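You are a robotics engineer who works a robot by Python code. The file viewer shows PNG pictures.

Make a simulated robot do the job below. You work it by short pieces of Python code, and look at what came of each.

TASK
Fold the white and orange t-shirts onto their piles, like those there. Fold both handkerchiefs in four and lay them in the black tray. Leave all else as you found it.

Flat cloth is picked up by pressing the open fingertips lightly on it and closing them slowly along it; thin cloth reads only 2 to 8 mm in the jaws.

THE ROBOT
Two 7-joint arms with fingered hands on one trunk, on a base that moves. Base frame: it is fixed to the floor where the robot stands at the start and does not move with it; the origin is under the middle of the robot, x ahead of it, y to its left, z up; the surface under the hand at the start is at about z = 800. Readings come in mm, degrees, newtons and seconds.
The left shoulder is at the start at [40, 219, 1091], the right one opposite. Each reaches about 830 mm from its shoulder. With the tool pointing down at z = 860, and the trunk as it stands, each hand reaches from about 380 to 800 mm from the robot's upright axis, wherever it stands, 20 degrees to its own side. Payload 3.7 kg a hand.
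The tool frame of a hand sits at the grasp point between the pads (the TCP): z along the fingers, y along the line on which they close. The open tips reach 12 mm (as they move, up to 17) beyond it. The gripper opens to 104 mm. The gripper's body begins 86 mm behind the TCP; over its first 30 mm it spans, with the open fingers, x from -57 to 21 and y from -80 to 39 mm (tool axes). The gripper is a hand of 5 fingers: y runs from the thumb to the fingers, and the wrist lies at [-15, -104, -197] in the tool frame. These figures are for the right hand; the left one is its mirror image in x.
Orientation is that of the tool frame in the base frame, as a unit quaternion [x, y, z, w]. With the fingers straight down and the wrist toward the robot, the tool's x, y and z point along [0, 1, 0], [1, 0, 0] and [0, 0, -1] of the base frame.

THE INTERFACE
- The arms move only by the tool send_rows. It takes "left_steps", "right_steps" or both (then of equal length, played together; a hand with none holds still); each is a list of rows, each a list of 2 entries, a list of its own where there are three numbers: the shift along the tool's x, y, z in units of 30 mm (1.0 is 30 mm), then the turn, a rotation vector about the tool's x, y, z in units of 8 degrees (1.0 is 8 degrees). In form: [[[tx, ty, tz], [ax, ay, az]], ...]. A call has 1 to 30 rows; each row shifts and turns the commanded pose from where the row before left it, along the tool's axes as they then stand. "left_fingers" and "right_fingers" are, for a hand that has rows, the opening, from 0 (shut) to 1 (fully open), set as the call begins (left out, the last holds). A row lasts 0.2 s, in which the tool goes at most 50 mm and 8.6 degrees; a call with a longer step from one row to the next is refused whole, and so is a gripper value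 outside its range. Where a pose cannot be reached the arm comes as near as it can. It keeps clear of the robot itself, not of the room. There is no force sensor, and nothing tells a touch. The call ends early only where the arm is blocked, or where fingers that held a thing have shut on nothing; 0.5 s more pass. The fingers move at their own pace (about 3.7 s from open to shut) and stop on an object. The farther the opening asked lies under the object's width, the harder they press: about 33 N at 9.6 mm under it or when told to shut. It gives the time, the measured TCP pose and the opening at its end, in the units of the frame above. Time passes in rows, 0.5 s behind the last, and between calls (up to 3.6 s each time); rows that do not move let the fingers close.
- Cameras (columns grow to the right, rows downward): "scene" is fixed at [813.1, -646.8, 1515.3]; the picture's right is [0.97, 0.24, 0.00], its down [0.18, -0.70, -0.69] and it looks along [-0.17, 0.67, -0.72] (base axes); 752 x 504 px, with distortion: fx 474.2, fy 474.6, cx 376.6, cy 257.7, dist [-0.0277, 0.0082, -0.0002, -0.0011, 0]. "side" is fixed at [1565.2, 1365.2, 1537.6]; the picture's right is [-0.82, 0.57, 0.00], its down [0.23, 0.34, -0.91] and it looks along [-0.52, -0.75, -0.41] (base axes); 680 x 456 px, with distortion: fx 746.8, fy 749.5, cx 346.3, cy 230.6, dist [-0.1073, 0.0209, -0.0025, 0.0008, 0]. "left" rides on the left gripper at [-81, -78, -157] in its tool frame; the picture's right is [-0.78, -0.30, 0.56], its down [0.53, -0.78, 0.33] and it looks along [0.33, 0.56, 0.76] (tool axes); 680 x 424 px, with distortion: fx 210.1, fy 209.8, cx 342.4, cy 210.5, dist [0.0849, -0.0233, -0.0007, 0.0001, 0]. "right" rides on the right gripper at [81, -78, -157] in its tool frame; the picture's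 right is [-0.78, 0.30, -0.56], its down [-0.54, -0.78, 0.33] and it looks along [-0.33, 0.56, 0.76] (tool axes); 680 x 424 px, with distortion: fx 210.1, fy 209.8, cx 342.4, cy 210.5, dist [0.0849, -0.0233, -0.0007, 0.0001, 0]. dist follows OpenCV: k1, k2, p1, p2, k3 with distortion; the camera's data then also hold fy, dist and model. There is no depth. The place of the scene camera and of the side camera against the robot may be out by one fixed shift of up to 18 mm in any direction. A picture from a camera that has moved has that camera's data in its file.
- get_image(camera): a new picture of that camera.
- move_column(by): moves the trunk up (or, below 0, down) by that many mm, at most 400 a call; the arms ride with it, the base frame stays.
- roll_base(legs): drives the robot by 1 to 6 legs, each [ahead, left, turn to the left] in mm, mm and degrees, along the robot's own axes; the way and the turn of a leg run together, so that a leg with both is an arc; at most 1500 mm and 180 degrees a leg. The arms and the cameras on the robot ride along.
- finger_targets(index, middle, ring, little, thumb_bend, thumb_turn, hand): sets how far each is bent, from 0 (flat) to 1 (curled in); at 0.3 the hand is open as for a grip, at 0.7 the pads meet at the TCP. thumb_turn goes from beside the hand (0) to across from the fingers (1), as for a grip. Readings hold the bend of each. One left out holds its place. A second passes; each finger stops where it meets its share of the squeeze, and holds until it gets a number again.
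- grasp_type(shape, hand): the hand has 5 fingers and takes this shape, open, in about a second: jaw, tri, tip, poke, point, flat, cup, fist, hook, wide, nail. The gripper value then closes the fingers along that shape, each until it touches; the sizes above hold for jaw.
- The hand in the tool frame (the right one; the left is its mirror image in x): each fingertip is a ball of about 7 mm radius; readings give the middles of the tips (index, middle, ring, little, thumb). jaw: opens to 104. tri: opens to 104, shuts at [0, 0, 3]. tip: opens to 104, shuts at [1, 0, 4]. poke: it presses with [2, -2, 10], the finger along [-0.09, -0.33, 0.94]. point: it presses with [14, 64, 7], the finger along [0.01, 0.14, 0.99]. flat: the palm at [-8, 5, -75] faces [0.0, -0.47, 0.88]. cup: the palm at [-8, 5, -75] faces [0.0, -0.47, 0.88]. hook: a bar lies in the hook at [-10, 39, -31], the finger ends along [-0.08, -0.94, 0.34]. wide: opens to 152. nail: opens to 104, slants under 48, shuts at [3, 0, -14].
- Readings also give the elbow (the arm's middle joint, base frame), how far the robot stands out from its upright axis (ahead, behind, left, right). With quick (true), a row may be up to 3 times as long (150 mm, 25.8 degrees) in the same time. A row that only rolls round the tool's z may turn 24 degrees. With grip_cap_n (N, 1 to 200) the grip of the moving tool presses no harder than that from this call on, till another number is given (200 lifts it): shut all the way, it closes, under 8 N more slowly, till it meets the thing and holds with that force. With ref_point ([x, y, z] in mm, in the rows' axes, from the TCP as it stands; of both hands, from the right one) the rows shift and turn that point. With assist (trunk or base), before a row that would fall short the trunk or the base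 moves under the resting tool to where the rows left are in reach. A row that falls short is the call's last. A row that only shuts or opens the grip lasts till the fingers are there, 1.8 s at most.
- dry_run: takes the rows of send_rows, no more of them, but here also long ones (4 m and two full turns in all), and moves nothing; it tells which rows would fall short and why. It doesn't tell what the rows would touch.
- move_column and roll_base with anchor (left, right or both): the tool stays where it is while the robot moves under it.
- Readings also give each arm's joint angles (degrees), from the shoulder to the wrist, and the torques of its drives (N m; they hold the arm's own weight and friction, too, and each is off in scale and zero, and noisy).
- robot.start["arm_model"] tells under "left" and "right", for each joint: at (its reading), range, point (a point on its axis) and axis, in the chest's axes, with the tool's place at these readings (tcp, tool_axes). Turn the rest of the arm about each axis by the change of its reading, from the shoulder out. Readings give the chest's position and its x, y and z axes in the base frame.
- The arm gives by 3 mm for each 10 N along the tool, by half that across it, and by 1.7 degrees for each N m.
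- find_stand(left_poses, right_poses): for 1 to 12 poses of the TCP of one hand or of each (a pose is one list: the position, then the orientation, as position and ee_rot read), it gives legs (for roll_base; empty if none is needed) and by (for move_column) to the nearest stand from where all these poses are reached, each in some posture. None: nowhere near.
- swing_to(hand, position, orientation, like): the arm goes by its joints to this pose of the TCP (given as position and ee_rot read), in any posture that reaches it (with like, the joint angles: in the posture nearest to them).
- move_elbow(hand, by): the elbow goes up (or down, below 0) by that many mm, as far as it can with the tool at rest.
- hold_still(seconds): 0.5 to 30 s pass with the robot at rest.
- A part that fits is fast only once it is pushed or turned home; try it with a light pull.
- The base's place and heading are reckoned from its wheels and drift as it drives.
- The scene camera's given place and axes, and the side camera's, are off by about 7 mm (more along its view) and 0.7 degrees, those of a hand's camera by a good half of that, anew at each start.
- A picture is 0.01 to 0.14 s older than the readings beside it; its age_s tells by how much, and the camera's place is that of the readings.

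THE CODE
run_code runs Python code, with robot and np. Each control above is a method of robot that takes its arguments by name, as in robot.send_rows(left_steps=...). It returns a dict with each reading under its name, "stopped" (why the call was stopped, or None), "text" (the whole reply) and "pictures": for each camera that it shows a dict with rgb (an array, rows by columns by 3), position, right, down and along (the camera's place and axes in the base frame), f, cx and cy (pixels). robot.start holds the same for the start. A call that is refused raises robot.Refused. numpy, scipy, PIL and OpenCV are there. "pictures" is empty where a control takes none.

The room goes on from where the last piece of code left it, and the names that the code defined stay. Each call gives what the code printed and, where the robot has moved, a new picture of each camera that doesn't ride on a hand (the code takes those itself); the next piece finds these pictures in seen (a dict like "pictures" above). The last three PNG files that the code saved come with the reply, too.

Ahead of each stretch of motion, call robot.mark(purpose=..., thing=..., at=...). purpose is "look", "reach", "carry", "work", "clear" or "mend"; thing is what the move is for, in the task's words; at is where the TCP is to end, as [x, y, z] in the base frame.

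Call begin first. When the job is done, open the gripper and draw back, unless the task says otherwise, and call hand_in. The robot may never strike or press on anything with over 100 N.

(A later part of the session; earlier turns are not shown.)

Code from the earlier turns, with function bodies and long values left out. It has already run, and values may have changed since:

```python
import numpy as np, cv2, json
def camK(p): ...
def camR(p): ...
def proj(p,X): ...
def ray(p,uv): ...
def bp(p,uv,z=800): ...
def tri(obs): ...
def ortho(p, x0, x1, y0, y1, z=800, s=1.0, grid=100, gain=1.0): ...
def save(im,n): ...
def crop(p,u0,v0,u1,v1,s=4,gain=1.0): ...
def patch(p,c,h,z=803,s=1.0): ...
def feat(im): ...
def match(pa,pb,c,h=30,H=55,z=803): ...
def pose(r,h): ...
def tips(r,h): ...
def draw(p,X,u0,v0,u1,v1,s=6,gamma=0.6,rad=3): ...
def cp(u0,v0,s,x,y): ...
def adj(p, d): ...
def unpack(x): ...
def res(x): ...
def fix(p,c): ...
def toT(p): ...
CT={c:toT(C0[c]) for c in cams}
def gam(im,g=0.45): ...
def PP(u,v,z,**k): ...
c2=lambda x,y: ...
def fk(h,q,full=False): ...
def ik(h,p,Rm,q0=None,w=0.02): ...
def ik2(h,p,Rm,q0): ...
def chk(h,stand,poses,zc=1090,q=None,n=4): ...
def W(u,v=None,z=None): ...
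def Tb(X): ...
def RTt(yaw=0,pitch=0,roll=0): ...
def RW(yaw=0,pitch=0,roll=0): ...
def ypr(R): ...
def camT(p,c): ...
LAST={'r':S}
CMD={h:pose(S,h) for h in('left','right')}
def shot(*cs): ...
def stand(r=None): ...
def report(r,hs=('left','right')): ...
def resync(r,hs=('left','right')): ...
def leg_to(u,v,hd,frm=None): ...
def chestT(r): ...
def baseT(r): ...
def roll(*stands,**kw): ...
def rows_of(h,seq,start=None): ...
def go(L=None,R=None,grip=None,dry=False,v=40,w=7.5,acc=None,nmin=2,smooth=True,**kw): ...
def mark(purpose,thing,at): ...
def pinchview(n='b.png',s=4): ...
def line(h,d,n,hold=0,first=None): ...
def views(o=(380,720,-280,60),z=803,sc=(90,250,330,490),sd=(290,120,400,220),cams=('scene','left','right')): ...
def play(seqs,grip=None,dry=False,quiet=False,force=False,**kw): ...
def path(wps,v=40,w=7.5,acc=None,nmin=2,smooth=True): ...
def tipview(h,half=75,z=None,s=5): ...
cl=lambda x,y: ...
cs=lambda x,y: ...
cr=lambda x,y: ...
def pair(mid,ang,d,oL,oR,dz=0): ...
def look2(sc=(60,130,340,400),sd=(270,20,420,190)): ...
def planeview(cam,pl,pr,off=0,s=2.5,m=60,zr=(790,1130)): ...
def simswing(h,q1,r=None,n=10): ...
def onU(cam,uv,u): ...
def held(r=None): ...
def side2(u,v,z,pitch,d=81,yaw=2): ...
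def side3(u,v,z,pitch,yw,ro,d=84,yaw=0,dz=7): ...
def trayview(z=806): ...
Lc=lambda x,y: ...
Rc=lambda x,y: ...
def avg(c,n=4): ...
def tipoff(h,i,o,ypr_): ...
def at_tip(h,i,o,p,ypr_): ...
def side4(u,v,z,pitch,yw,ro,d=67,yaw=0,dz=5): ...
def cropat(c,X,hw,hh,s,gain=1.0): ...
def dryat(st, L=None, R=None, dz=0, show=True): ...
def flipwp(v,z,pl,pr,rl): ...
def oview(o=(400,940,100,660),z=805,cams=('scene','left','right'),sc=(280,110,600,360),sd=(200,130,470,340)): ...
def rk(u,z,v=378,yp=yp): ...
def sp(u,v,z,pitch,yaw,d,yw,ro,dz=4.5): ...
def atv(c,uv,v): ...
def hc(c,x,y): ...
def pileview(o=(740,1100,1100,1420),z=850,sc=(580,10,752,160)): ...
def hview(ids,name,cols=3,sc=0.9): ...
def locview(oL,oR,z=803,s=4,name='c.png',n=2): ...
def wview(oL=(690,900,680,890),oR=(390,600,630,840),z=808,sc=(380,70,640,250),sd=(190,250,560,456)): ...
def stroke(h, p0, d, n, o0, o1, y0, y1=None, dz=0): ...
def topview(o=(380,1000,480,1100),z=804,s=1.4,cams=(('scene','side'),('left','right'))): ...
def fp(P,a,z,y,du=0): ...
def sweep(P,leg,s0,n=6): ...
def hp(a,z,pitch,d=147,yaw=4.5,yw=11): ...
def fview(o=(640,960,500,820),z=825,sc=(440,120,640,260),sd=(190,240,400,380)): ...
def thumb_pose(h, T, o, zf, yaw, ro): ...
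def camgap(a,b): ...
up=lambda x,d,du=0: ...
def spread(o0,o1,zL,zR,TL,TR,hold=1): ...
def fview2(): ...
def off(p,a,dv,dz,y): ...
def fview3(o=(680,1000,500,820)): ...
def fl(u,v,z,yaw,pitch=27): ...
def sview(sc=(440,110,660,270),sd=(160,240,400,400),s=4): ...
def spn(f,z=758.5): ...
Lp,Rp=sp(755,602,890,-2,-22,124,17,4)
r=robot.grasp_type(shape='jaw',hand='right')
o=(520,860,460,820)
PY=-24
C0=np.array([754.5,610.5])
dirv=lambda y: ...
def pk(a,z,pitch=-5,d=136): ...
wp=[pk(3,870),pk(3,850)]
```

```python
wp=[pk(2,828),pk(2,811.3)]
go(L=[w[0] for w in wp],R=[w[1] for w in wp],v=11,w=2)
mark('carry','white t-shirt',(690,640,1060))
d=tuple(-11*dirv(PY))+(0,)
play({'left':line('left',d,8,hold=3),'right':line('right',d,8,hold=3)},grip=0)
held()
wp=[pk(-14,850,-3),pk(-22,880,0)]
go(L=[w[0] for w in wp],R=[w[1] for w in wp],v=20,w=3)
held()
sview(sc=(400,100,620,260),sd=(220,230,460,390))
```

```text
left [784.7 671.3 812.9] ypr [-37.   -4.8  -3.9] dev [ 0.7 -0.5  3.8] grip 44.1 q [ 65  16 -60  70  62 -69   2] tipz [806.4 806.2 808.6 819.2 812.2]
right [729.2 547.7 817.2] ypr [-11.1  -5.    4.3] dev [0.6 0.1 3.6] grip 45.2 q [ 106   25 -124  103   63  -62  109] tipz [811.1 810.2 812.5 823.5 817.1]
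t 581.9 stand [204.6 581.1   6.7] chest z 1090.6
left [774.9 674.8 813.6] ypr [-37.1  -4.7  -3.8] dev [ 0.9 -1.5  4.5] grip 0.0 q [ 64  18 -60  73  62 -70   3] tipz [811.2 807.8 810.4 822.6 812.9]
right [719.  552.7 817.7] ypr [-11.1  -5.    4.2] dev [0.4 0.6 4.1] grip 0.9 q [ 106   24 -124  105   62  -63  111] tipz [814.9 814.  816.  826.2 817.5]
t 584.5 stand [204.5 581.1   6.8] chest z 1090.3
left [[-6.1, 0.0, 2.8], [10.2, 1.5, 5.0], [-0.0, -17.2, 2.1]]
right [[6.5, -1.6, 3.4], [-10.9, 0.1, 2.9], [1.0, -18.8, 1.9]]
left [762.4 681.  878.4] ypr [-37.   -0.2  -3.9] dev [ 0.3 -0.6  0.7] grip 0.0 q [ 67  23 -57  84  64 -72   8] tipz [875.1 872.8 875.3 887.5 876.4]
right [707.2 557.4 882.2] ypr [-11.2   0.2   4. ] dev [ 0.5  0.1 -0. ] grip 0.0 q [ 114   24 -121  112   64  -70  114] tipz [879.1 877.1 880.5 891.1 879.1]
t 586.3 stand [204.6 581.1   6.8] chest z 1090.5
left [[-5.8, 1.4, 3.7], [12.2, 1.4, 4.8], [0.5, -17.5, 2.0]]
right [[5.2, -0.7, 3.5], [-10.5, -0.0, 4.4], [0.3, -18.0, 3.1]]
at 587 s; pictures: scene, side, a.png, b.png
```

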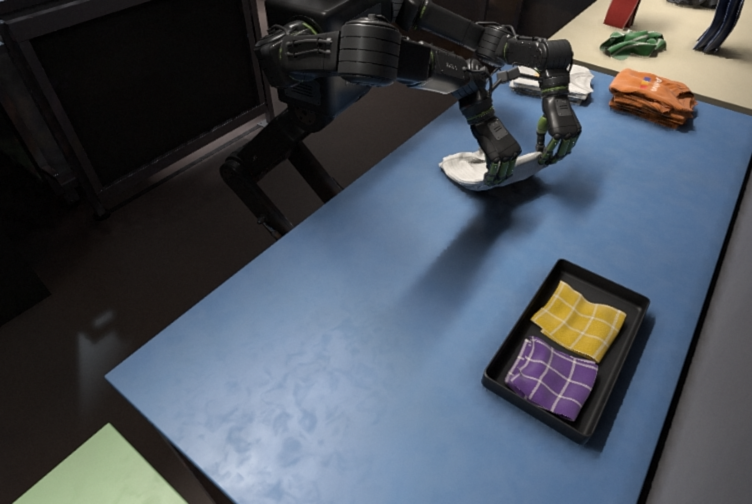

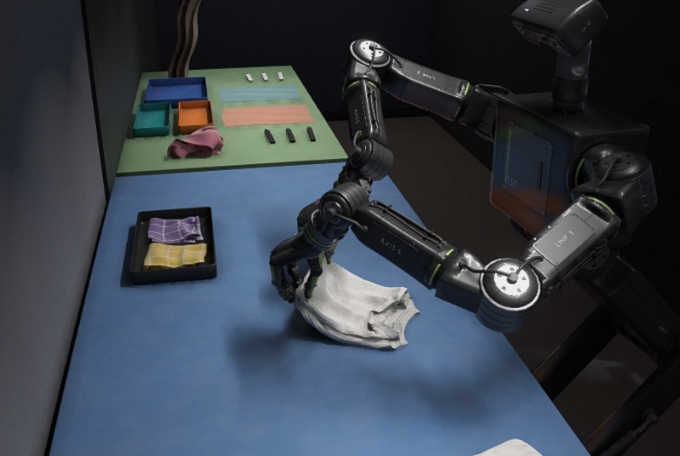

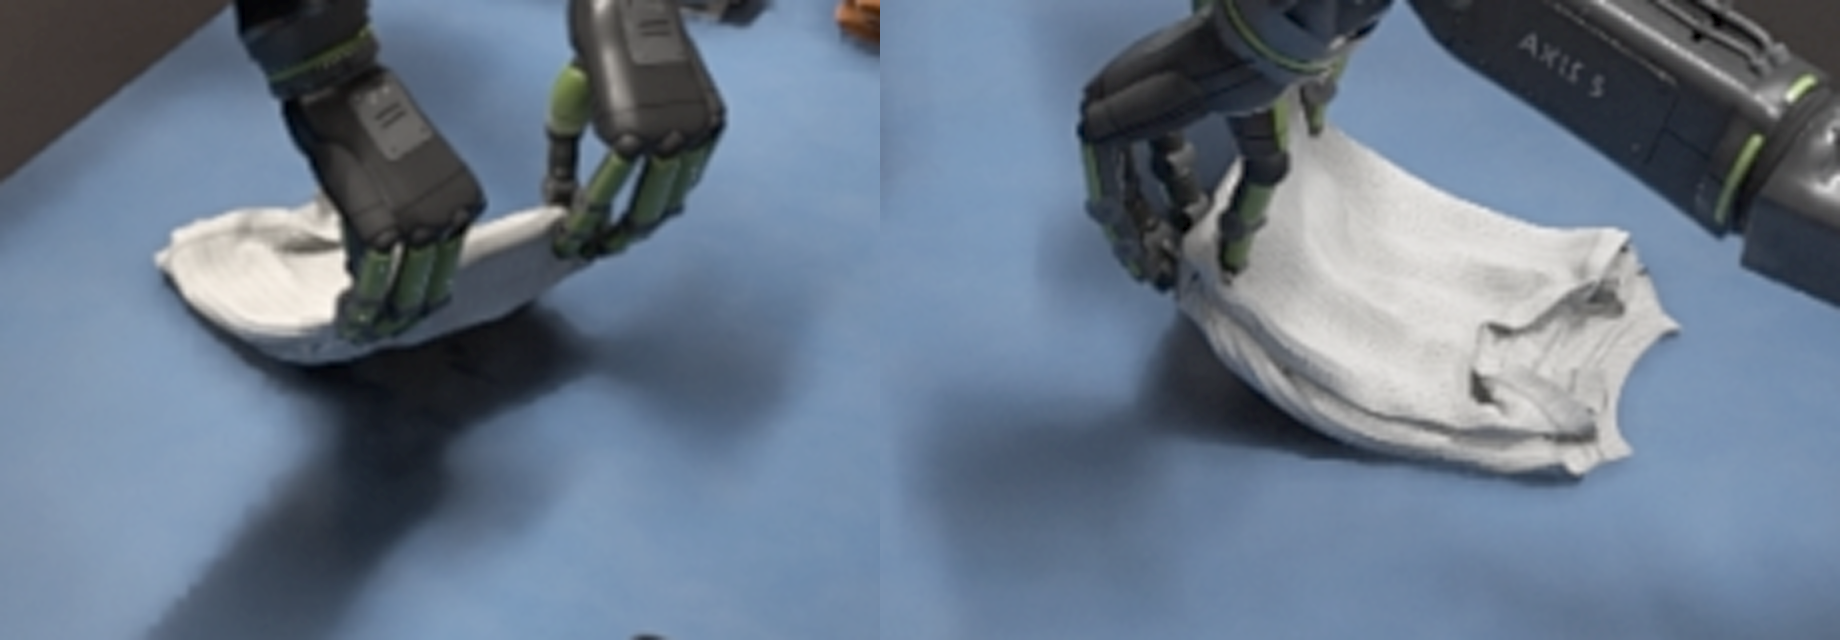

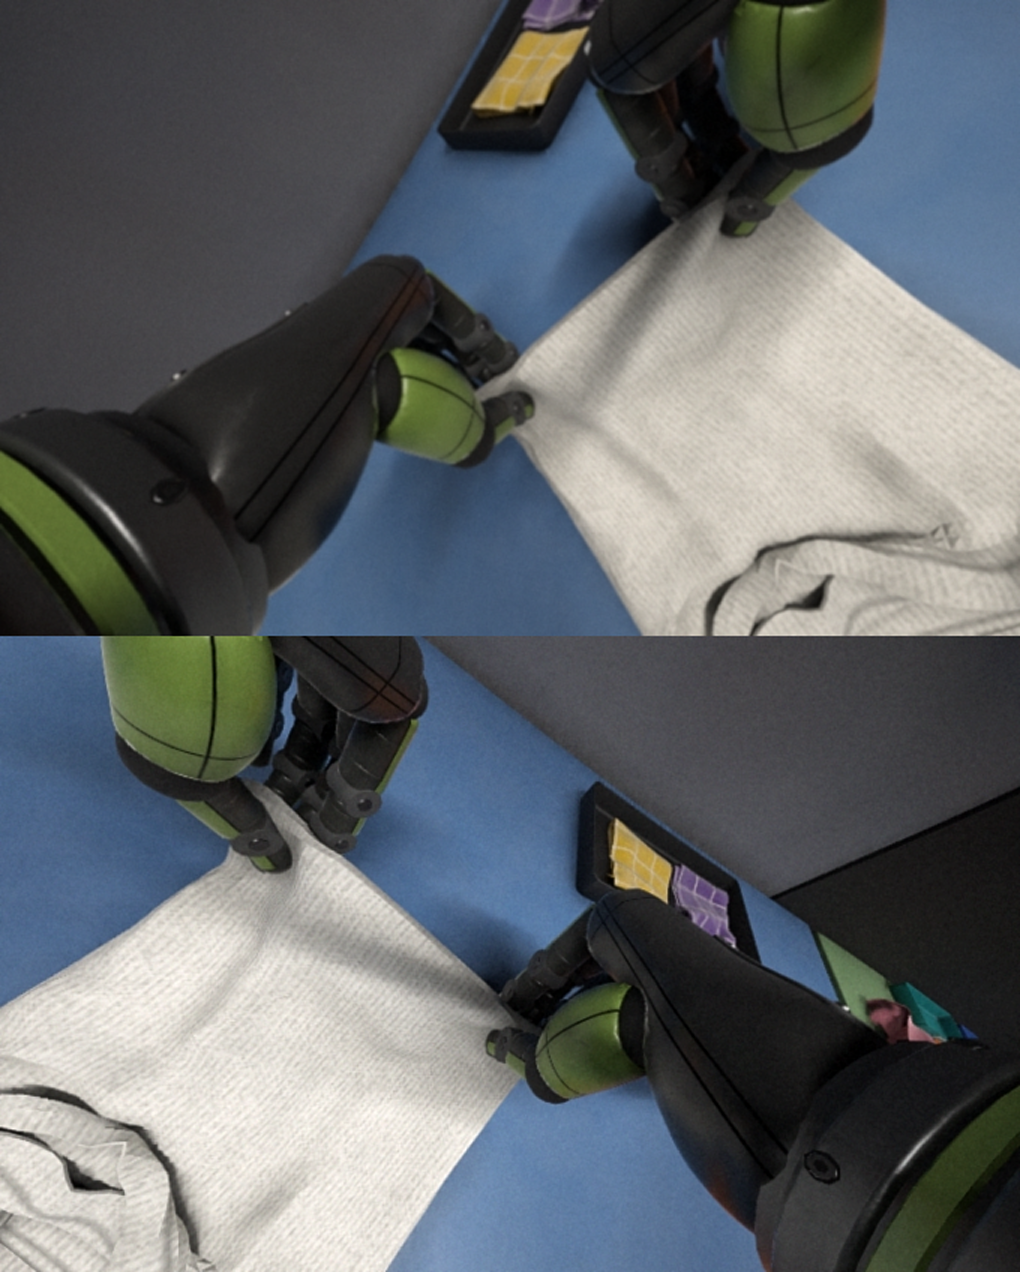

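```python
for px in [(270,122),(100,212),(20,300)]: print(px,bp(CT['scene'],np.array([px],float),z=0).round())
st=stand(); c=np.array(st[:2])+590*dirv(st[2])
def pp(c,z,pitch,yaw,d=136): return sp(c[0],c[1],z,pitch,yaw,d,13,4)
wp=[pk(-40,940,5),pk(-52,1005,10),pp((C0-52*dirv(PY))*0.6+c*0.4,1062,17,-12),pp(c,1085,22,st[2])]
print([camgap(*w) for w in wp])
go(L=[w[0] for w in wp],R=[w[1] for w in wp],v=28,w=4)
held()
sview(sc=(420,20,680,240),sd=(160,150,420,370),s=3.5)
```

```text
(270, 122) [[-1051.  1392.     0.]]
(100, 212) [[-1115.   303.     0.]]
(20, 300) [[-875. -203.   -0.]]
[np.float64(41.4), np.float64(47.3), np.float64(55.0), np.float64(59.9)]
left [ 783.   718.7 1082.8] ypr [-6.4 22.2 -4.2] dev [0.6 0.3 0.1] grip 0.0 q [ 81  27 -51 100  44 -83  45] tipz [1080.3 1078.2 1080.1 1091.9 1074.8]
right [ 799.4  582.4 1087.4] ypr [19.6 22.2  4.1] dev [ 0.8 -1.   0.2] grip 0.0 q [ 125   34 -111  100   67  -48   70] tipz [1084.9 1082.6 1085.5 1096.4 1079.3]
t 595.2 stand [204.6 581.1   6.8] chest z 1089.7
left [[-5.8, 1.4, 3.7], [12.4, 3.6, 5.5], [2.1, -17.0, 1.5]]
right [[7.3, 2.4, 4.2], [-10.5, 0.0, 4.4], [2.8, -15.9, 2.5]]
at 596 s; pictures: scene, side, a.png, b.png
```

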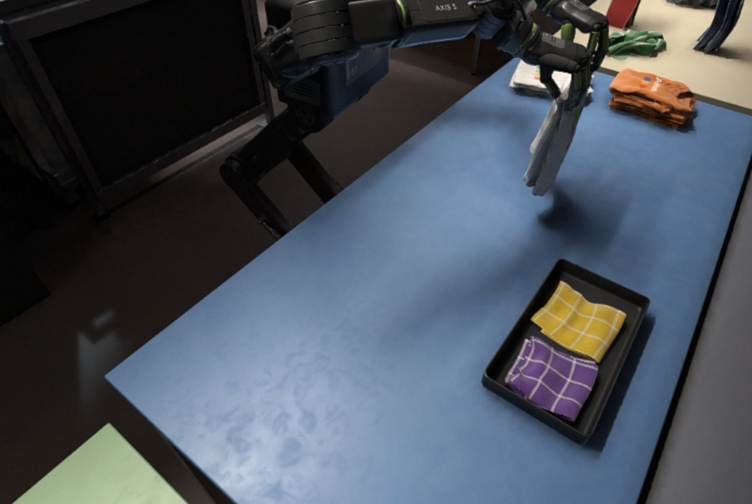

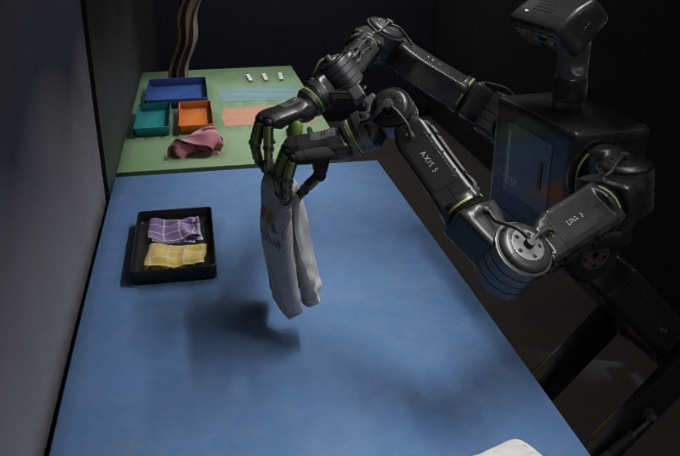

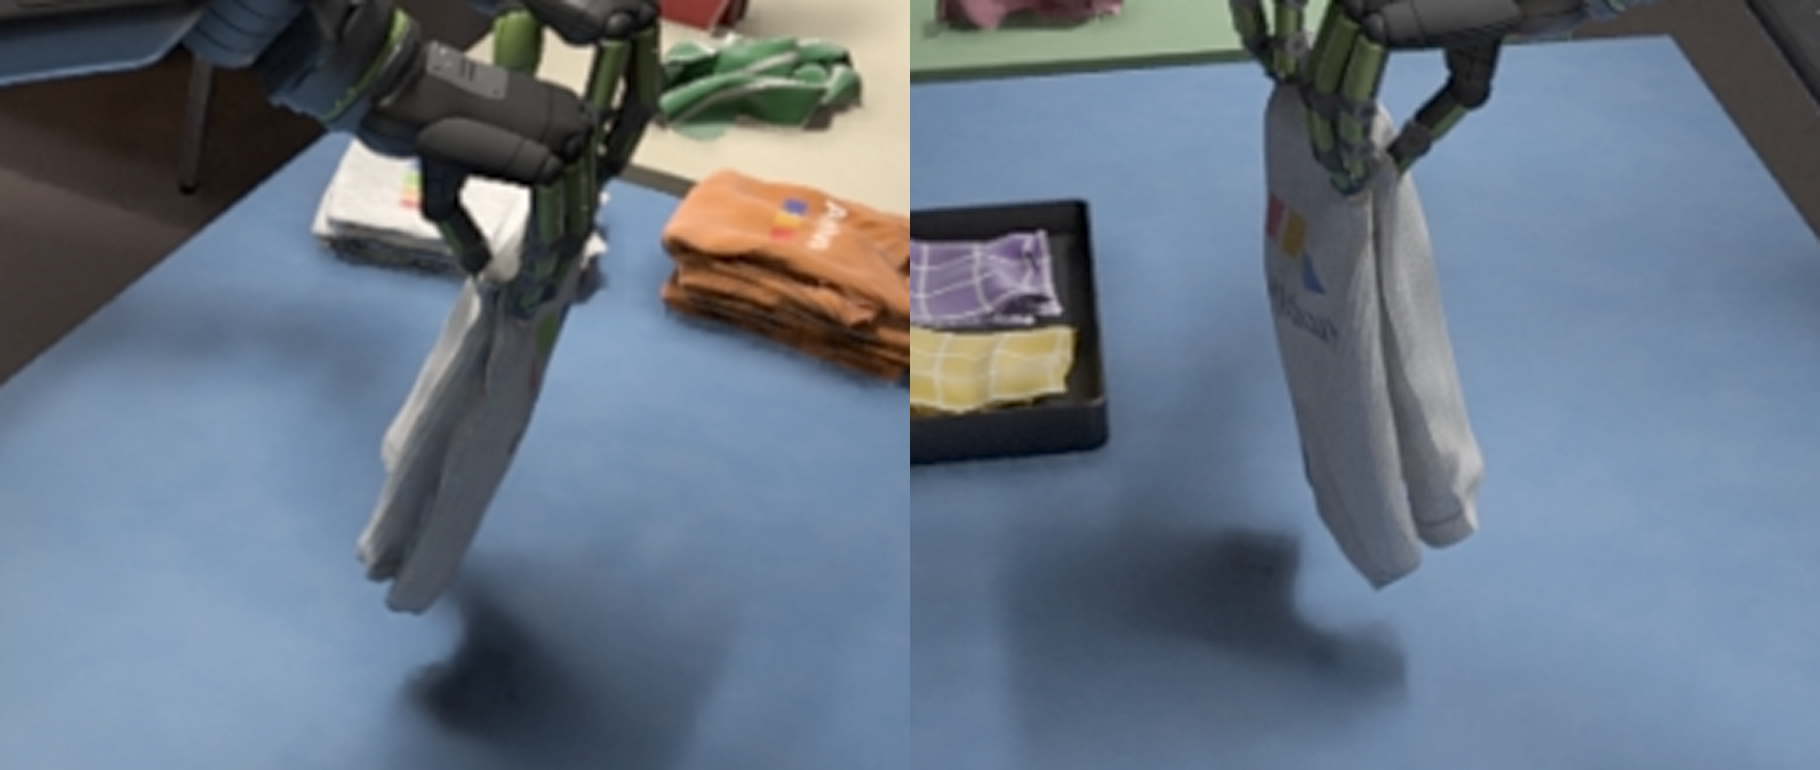

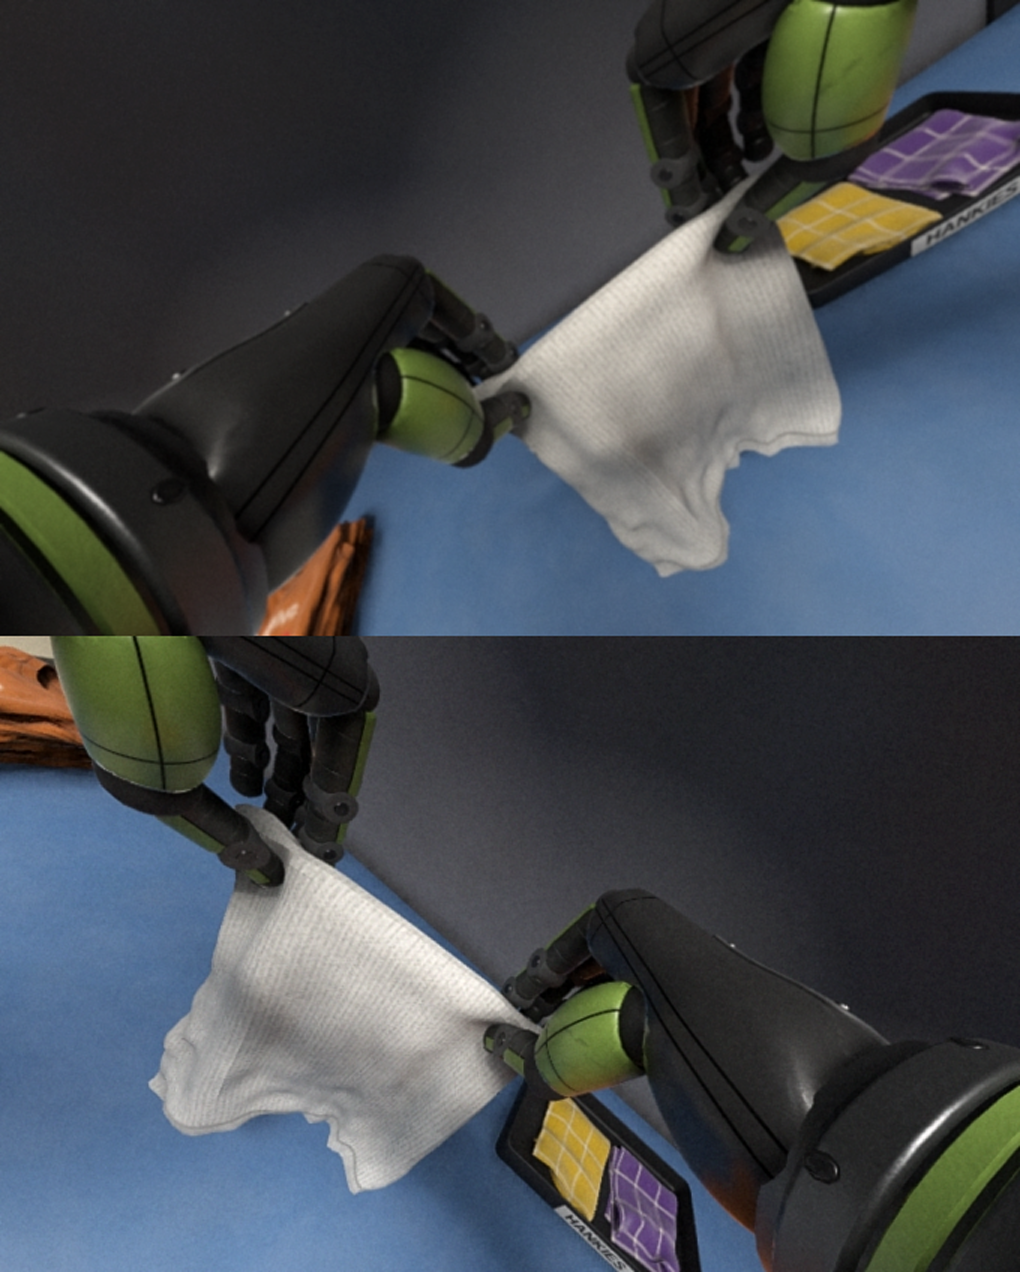

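```python
mark('carry','white t-shirt',(610,1215,1085))
roll((45,1062,15))
held()
for c in ('scene','side','left','right'): avg(c,2)
o=(400,860,1020,1420)
save(np.hstack([ortho(CT[c],*o,z=831,s=1.55,grid=50) for c in ('scene','left','right')]),'c.png')
save(gam(cv2.resize(np.vstack([CT['left']['rgb'],CT['right']['rgb']]),None,fx=1.7,fy=1.7,interpolation=cv2.INTER_CUBIC),1.2),'b.png')
save(gam(crop(CT['scene'],480,0,720,150,s=6),0.9),'a.png')
```

```text
left [ 597.1 1281.6 1082.8] ypr [ 2.3 22.3 -4. ] dev [0. 0. 0.] grip 0.0 q [ 81  27 -51 100  44 -82  45] tipz [1080.3 1078.3 1080.6 1092.  1075.4]
right [ 633.7 1149.4 1087.5] ypr [28.3 22.3  4.2] dev [0. 0. 0.] grip 0.0 q [ 125   34 -111  100   67  -48   70] tipz [1085.  1082.7 1085.6 1096.5 1080. ]
t 599.2 stand [  39.5 1060.8   15.4] chest z 1089.7
left [[-5.8, 1.4, 3.7], [12.4, 3.6, 5.5], [1.7, -15.9, 1.4]]
right [[7.3, 2.4, 4.2], [-10.5, 0.0, 4.4], [4.5, -15.0, 2.3]]
at 600 s; pictures: scene, side, c.png, b.png, a.png
```

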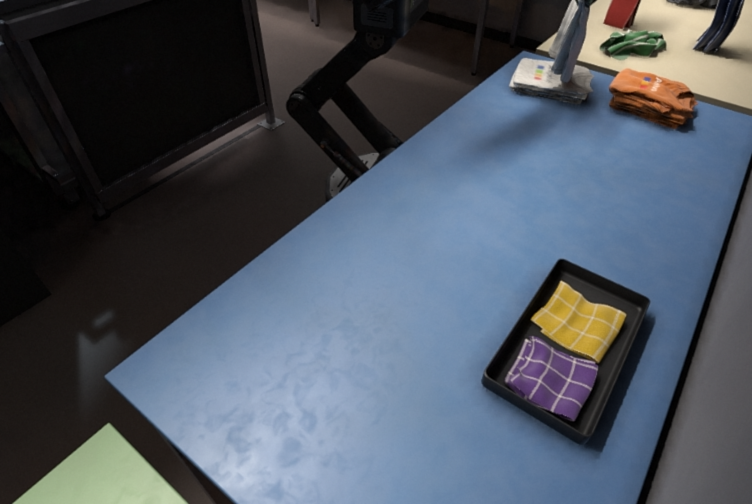

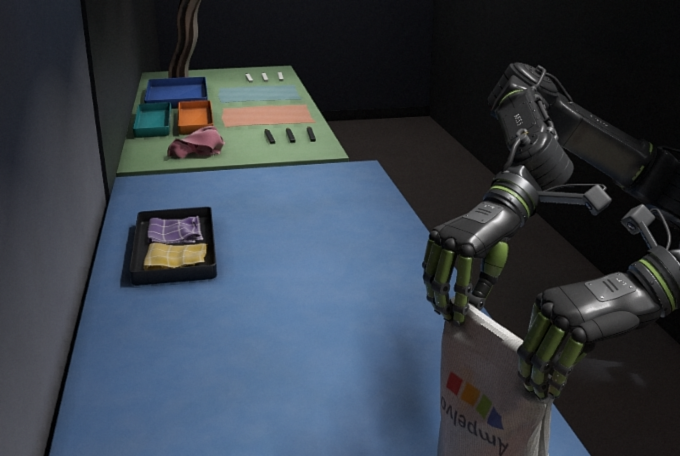

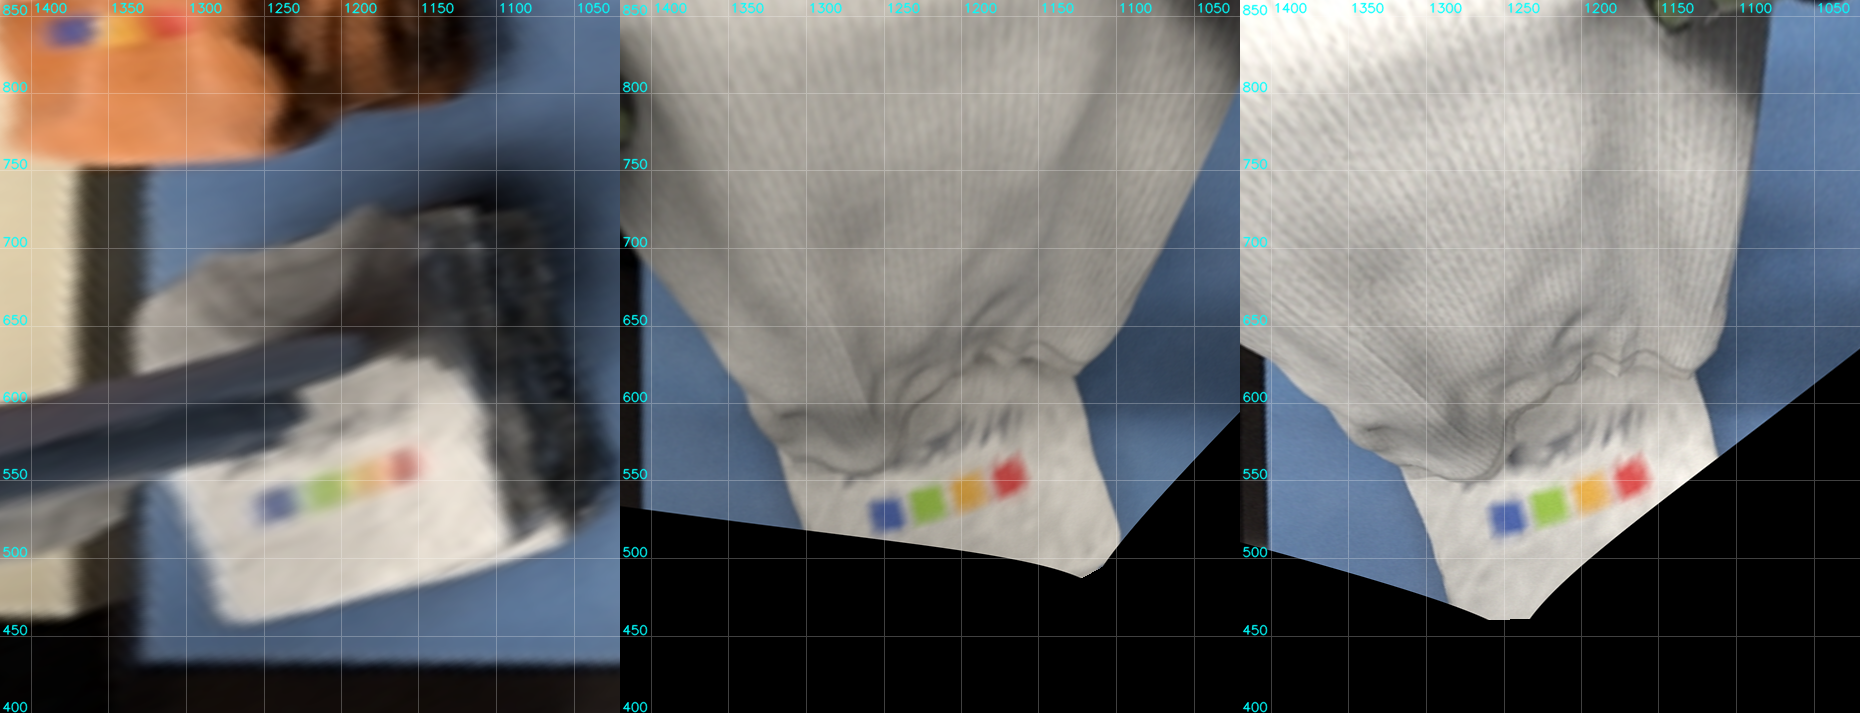

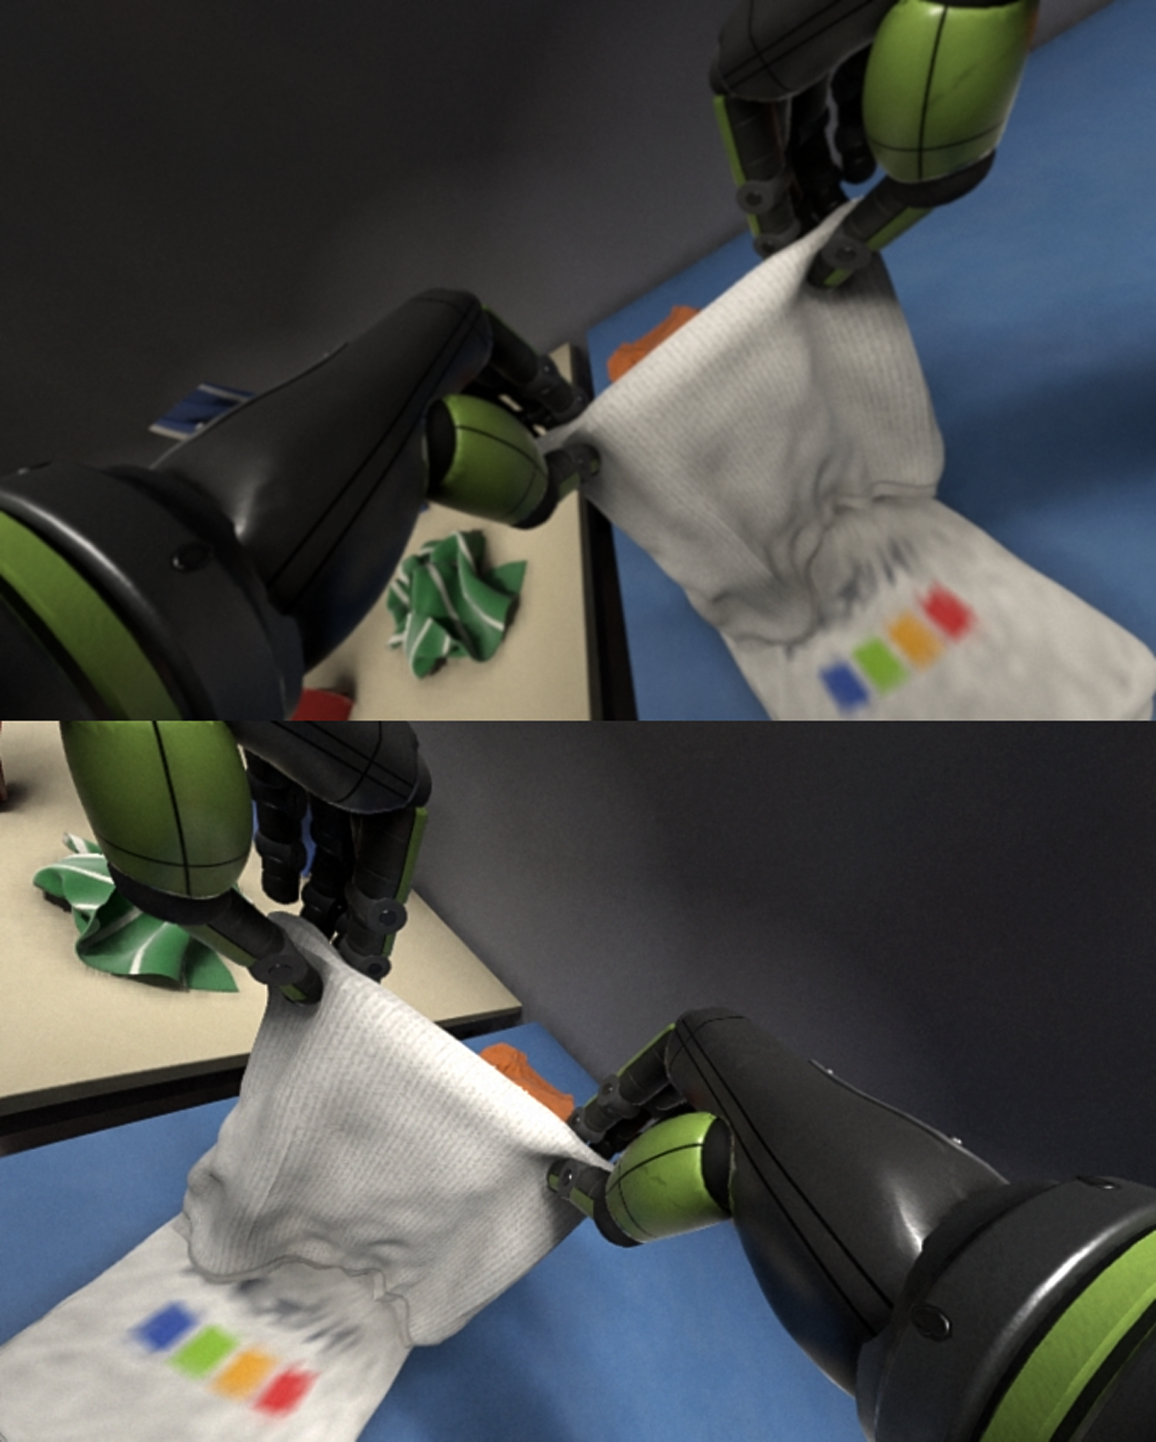

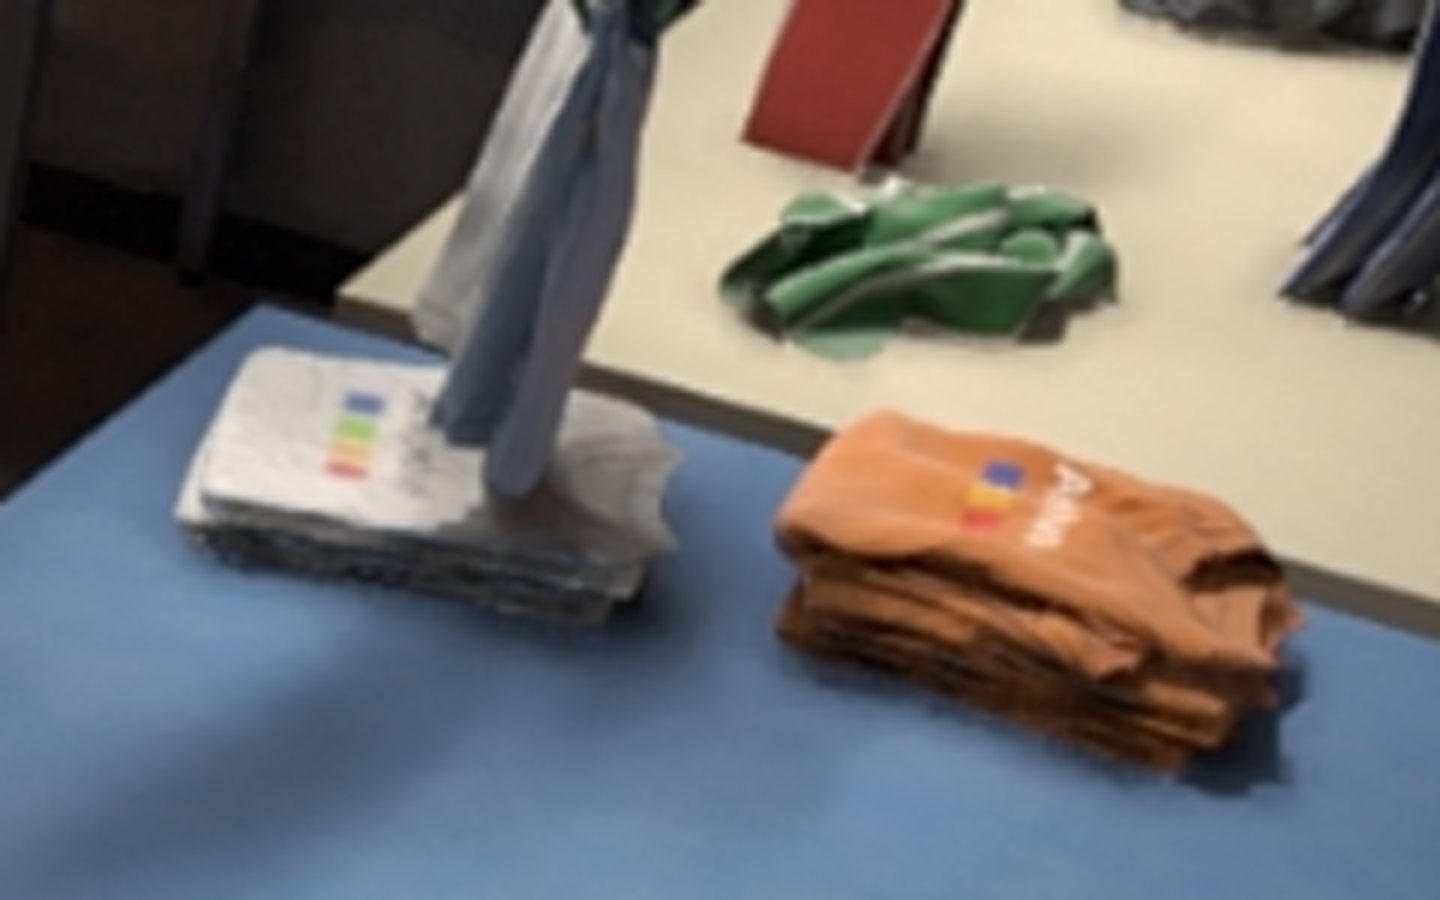

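```python
N=np.array([476,1186.5]); PY=17.5; e=dirv(PY); nl=np.array([-e[1],e[0]])
cL=Tb(CMD['left'][0]); cR=Tb(CMD['right'][0]); cc=(cL+cR)/2
print('TCP b,t',((cc[:2]-N)@e).round(1),((cc[:2]-N)@nl).round(1))
avg('scene',6)
save(gam(crop(CT['scene'],530,20,610,110,s=14),0.9),'a.png')
for nm,px,v in [('collar half right corner',(565.8,82.8),1120),('same as collar tip',(565.8,82.8),1150),('hem right corner',(558.3,74.2),1112),('hem far bulge',(552,55),1260)]:
    X=atv('scene',px,v); X=np.array(X).ravel()+[-8,7,0]; print(nm,X.round(),'b',((X[:2]-N)@e).round(),'t',((X[:2]-N)@nl).round())
for nm,px,z in [('pile collar tip R',(480+672/6,548/6),826),('pile collar tip L',(480+680/6,458/6),826),('pile shoulder R',(480+640/6,570/6),828),('pile near R',(480+205/6,490/6),831),('pile near L',(480+255/6,352/6),831)]:
    X=bp(CT['scene'],np.array([px]),z=z)[0]+[-8,7,0]; print(nm,X.round(),'b',((X[:2]-N)@e).round(),'t',((X[:2]-N)@nl).round())
```

```text
TCP b,t 141.6 -14.3
collar half right corner [ 652. 1127.  860.] b 150.0 t -110.0
same as collar tip [ 644. 1157.  847.] b 151.0 t -79.0
hem right corner [ 625. 1119.  882.] b 122.0 t -109.0
hem far bulge [ 549. 1267.  870.] b 94.0 t 55.0
pile collar tip R [ 718. 1197.  826.] b 235.0 t -62.0
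pile collar tip L [ 688. 1301.  826.] b 236.0 t 46.0
pile shoulder R [ 714. 1160.  828.] b 219.0 t -97.0
pile near R [ 504. 1098.  831.] b 0.0 t -93.0
pile near L [ 454. 1271.  831.] b 4.0 t 87.0
at 601 s; pictures: a.png
```

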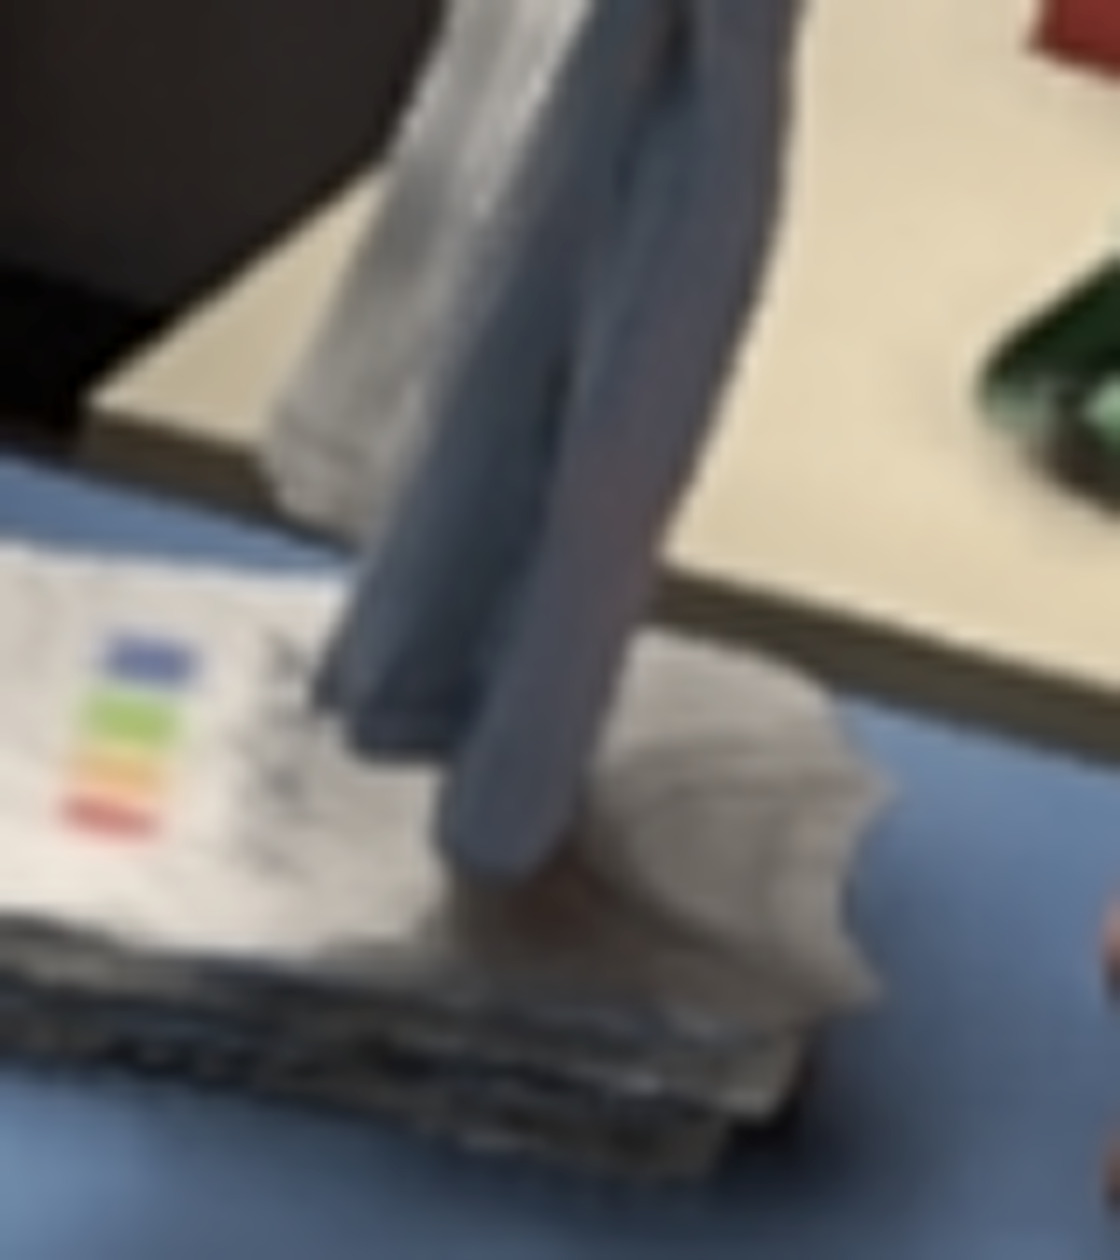

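```python
def lp(b,z,pitch,t=0,d=136): return pp(N+b*e+t*nl,z,pitch,PY,d)
mark('carry','white t-shirt',tuple(N+12*e)+(862,))
full=[lp(200,1085,22),lp(232,1076,22),lp(228,1060,24),lp(180,1048,26),lp(129,1021,29),lp(85,985,32),lp(49,941,35),lp(27,901,37),lp(12,862,39),lp(-10,866,39),lp(-45,900,35)]
go(L=[w[0] for w in full],R=[w[1] for w in full],v=30,dry=True)
wp=[lp(200,1085,22),lp(234,1076,22)]
go(L=[w[0] for w in wp],R=[w[1] for w in wp],v=14,w=3,acc=3)
def pv():
    for c in ('scene','side','left','right'): avg(c,3 if c=='scene' else 1)
    o=(400,860,1020,1420)
    save(np.hstack([ortho(CT[c],*o,z=831,s=1.55,grid=50) for c in ('scene','left','right')]),'c.png')
    save(gam(cv2.resize(np.vstack([CT['left']['rgb'],CT['right']['rgb']]),None,fx=1.5,fy=1.5,interpolation=cv2.INTER_CUBIC),1.2),'b.png')
    save(gam(crop(CT['scene'],490,0,660,125,s=8),0.9),'a.png')
pv(); held()
```

```text
19 rows: left hand would fall short: row 18, 19 (row 18: joint 4 at its end (1 is at the shoulder); short by 9.0 mm and 1.0 degrees; the last pose is in reach with the trunk moved by 50.0 mm; with assist the robot looks for a place from which the rows are in reach)
right hand would fall short: row 19 (row 19: joint 4 at its end (1 is at the shoulder); short by 12.0 mm and 1.0 degrees; the last pose is in reach with the trunk moved by 50.0 mm; with assist the robot looks for a place from which the rows are in reach)
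left [ 678.2 1323.2 1074.1] ypr [ 4.4 21.7 -4.1] dev [-0.6  1.5  0.4] grip 0.0 q [ 83  21 -51  77  43 -72  34] tipz [1071.6 1069.5 1071.9 1083.3 1066.8]
right [ 718.9 1193.9 1078.4] ypr [30.6 22.   3.7] dev [-0.7  1.8  0.1] grip 0.0 q [ 116   22 -109   73   77  -40   50] tipz [1075.9 1073.6 1076.7 1087.7 1070.9]
t 603.8 stand [  39.4 1060.9   15.4] chest z 1090.1
left [[-5.8, 1.4, 3.7], [12.4, 3.6, 5.5], [1.7, -15.9, 1.4]]
right [[7.3, 2.4, 4.2], [-10.8, -1.1, 4.0], [4.5, -15.0, 2.3]]
at 604 s; pictures: scene, side, c.png, b.png, a.png
```

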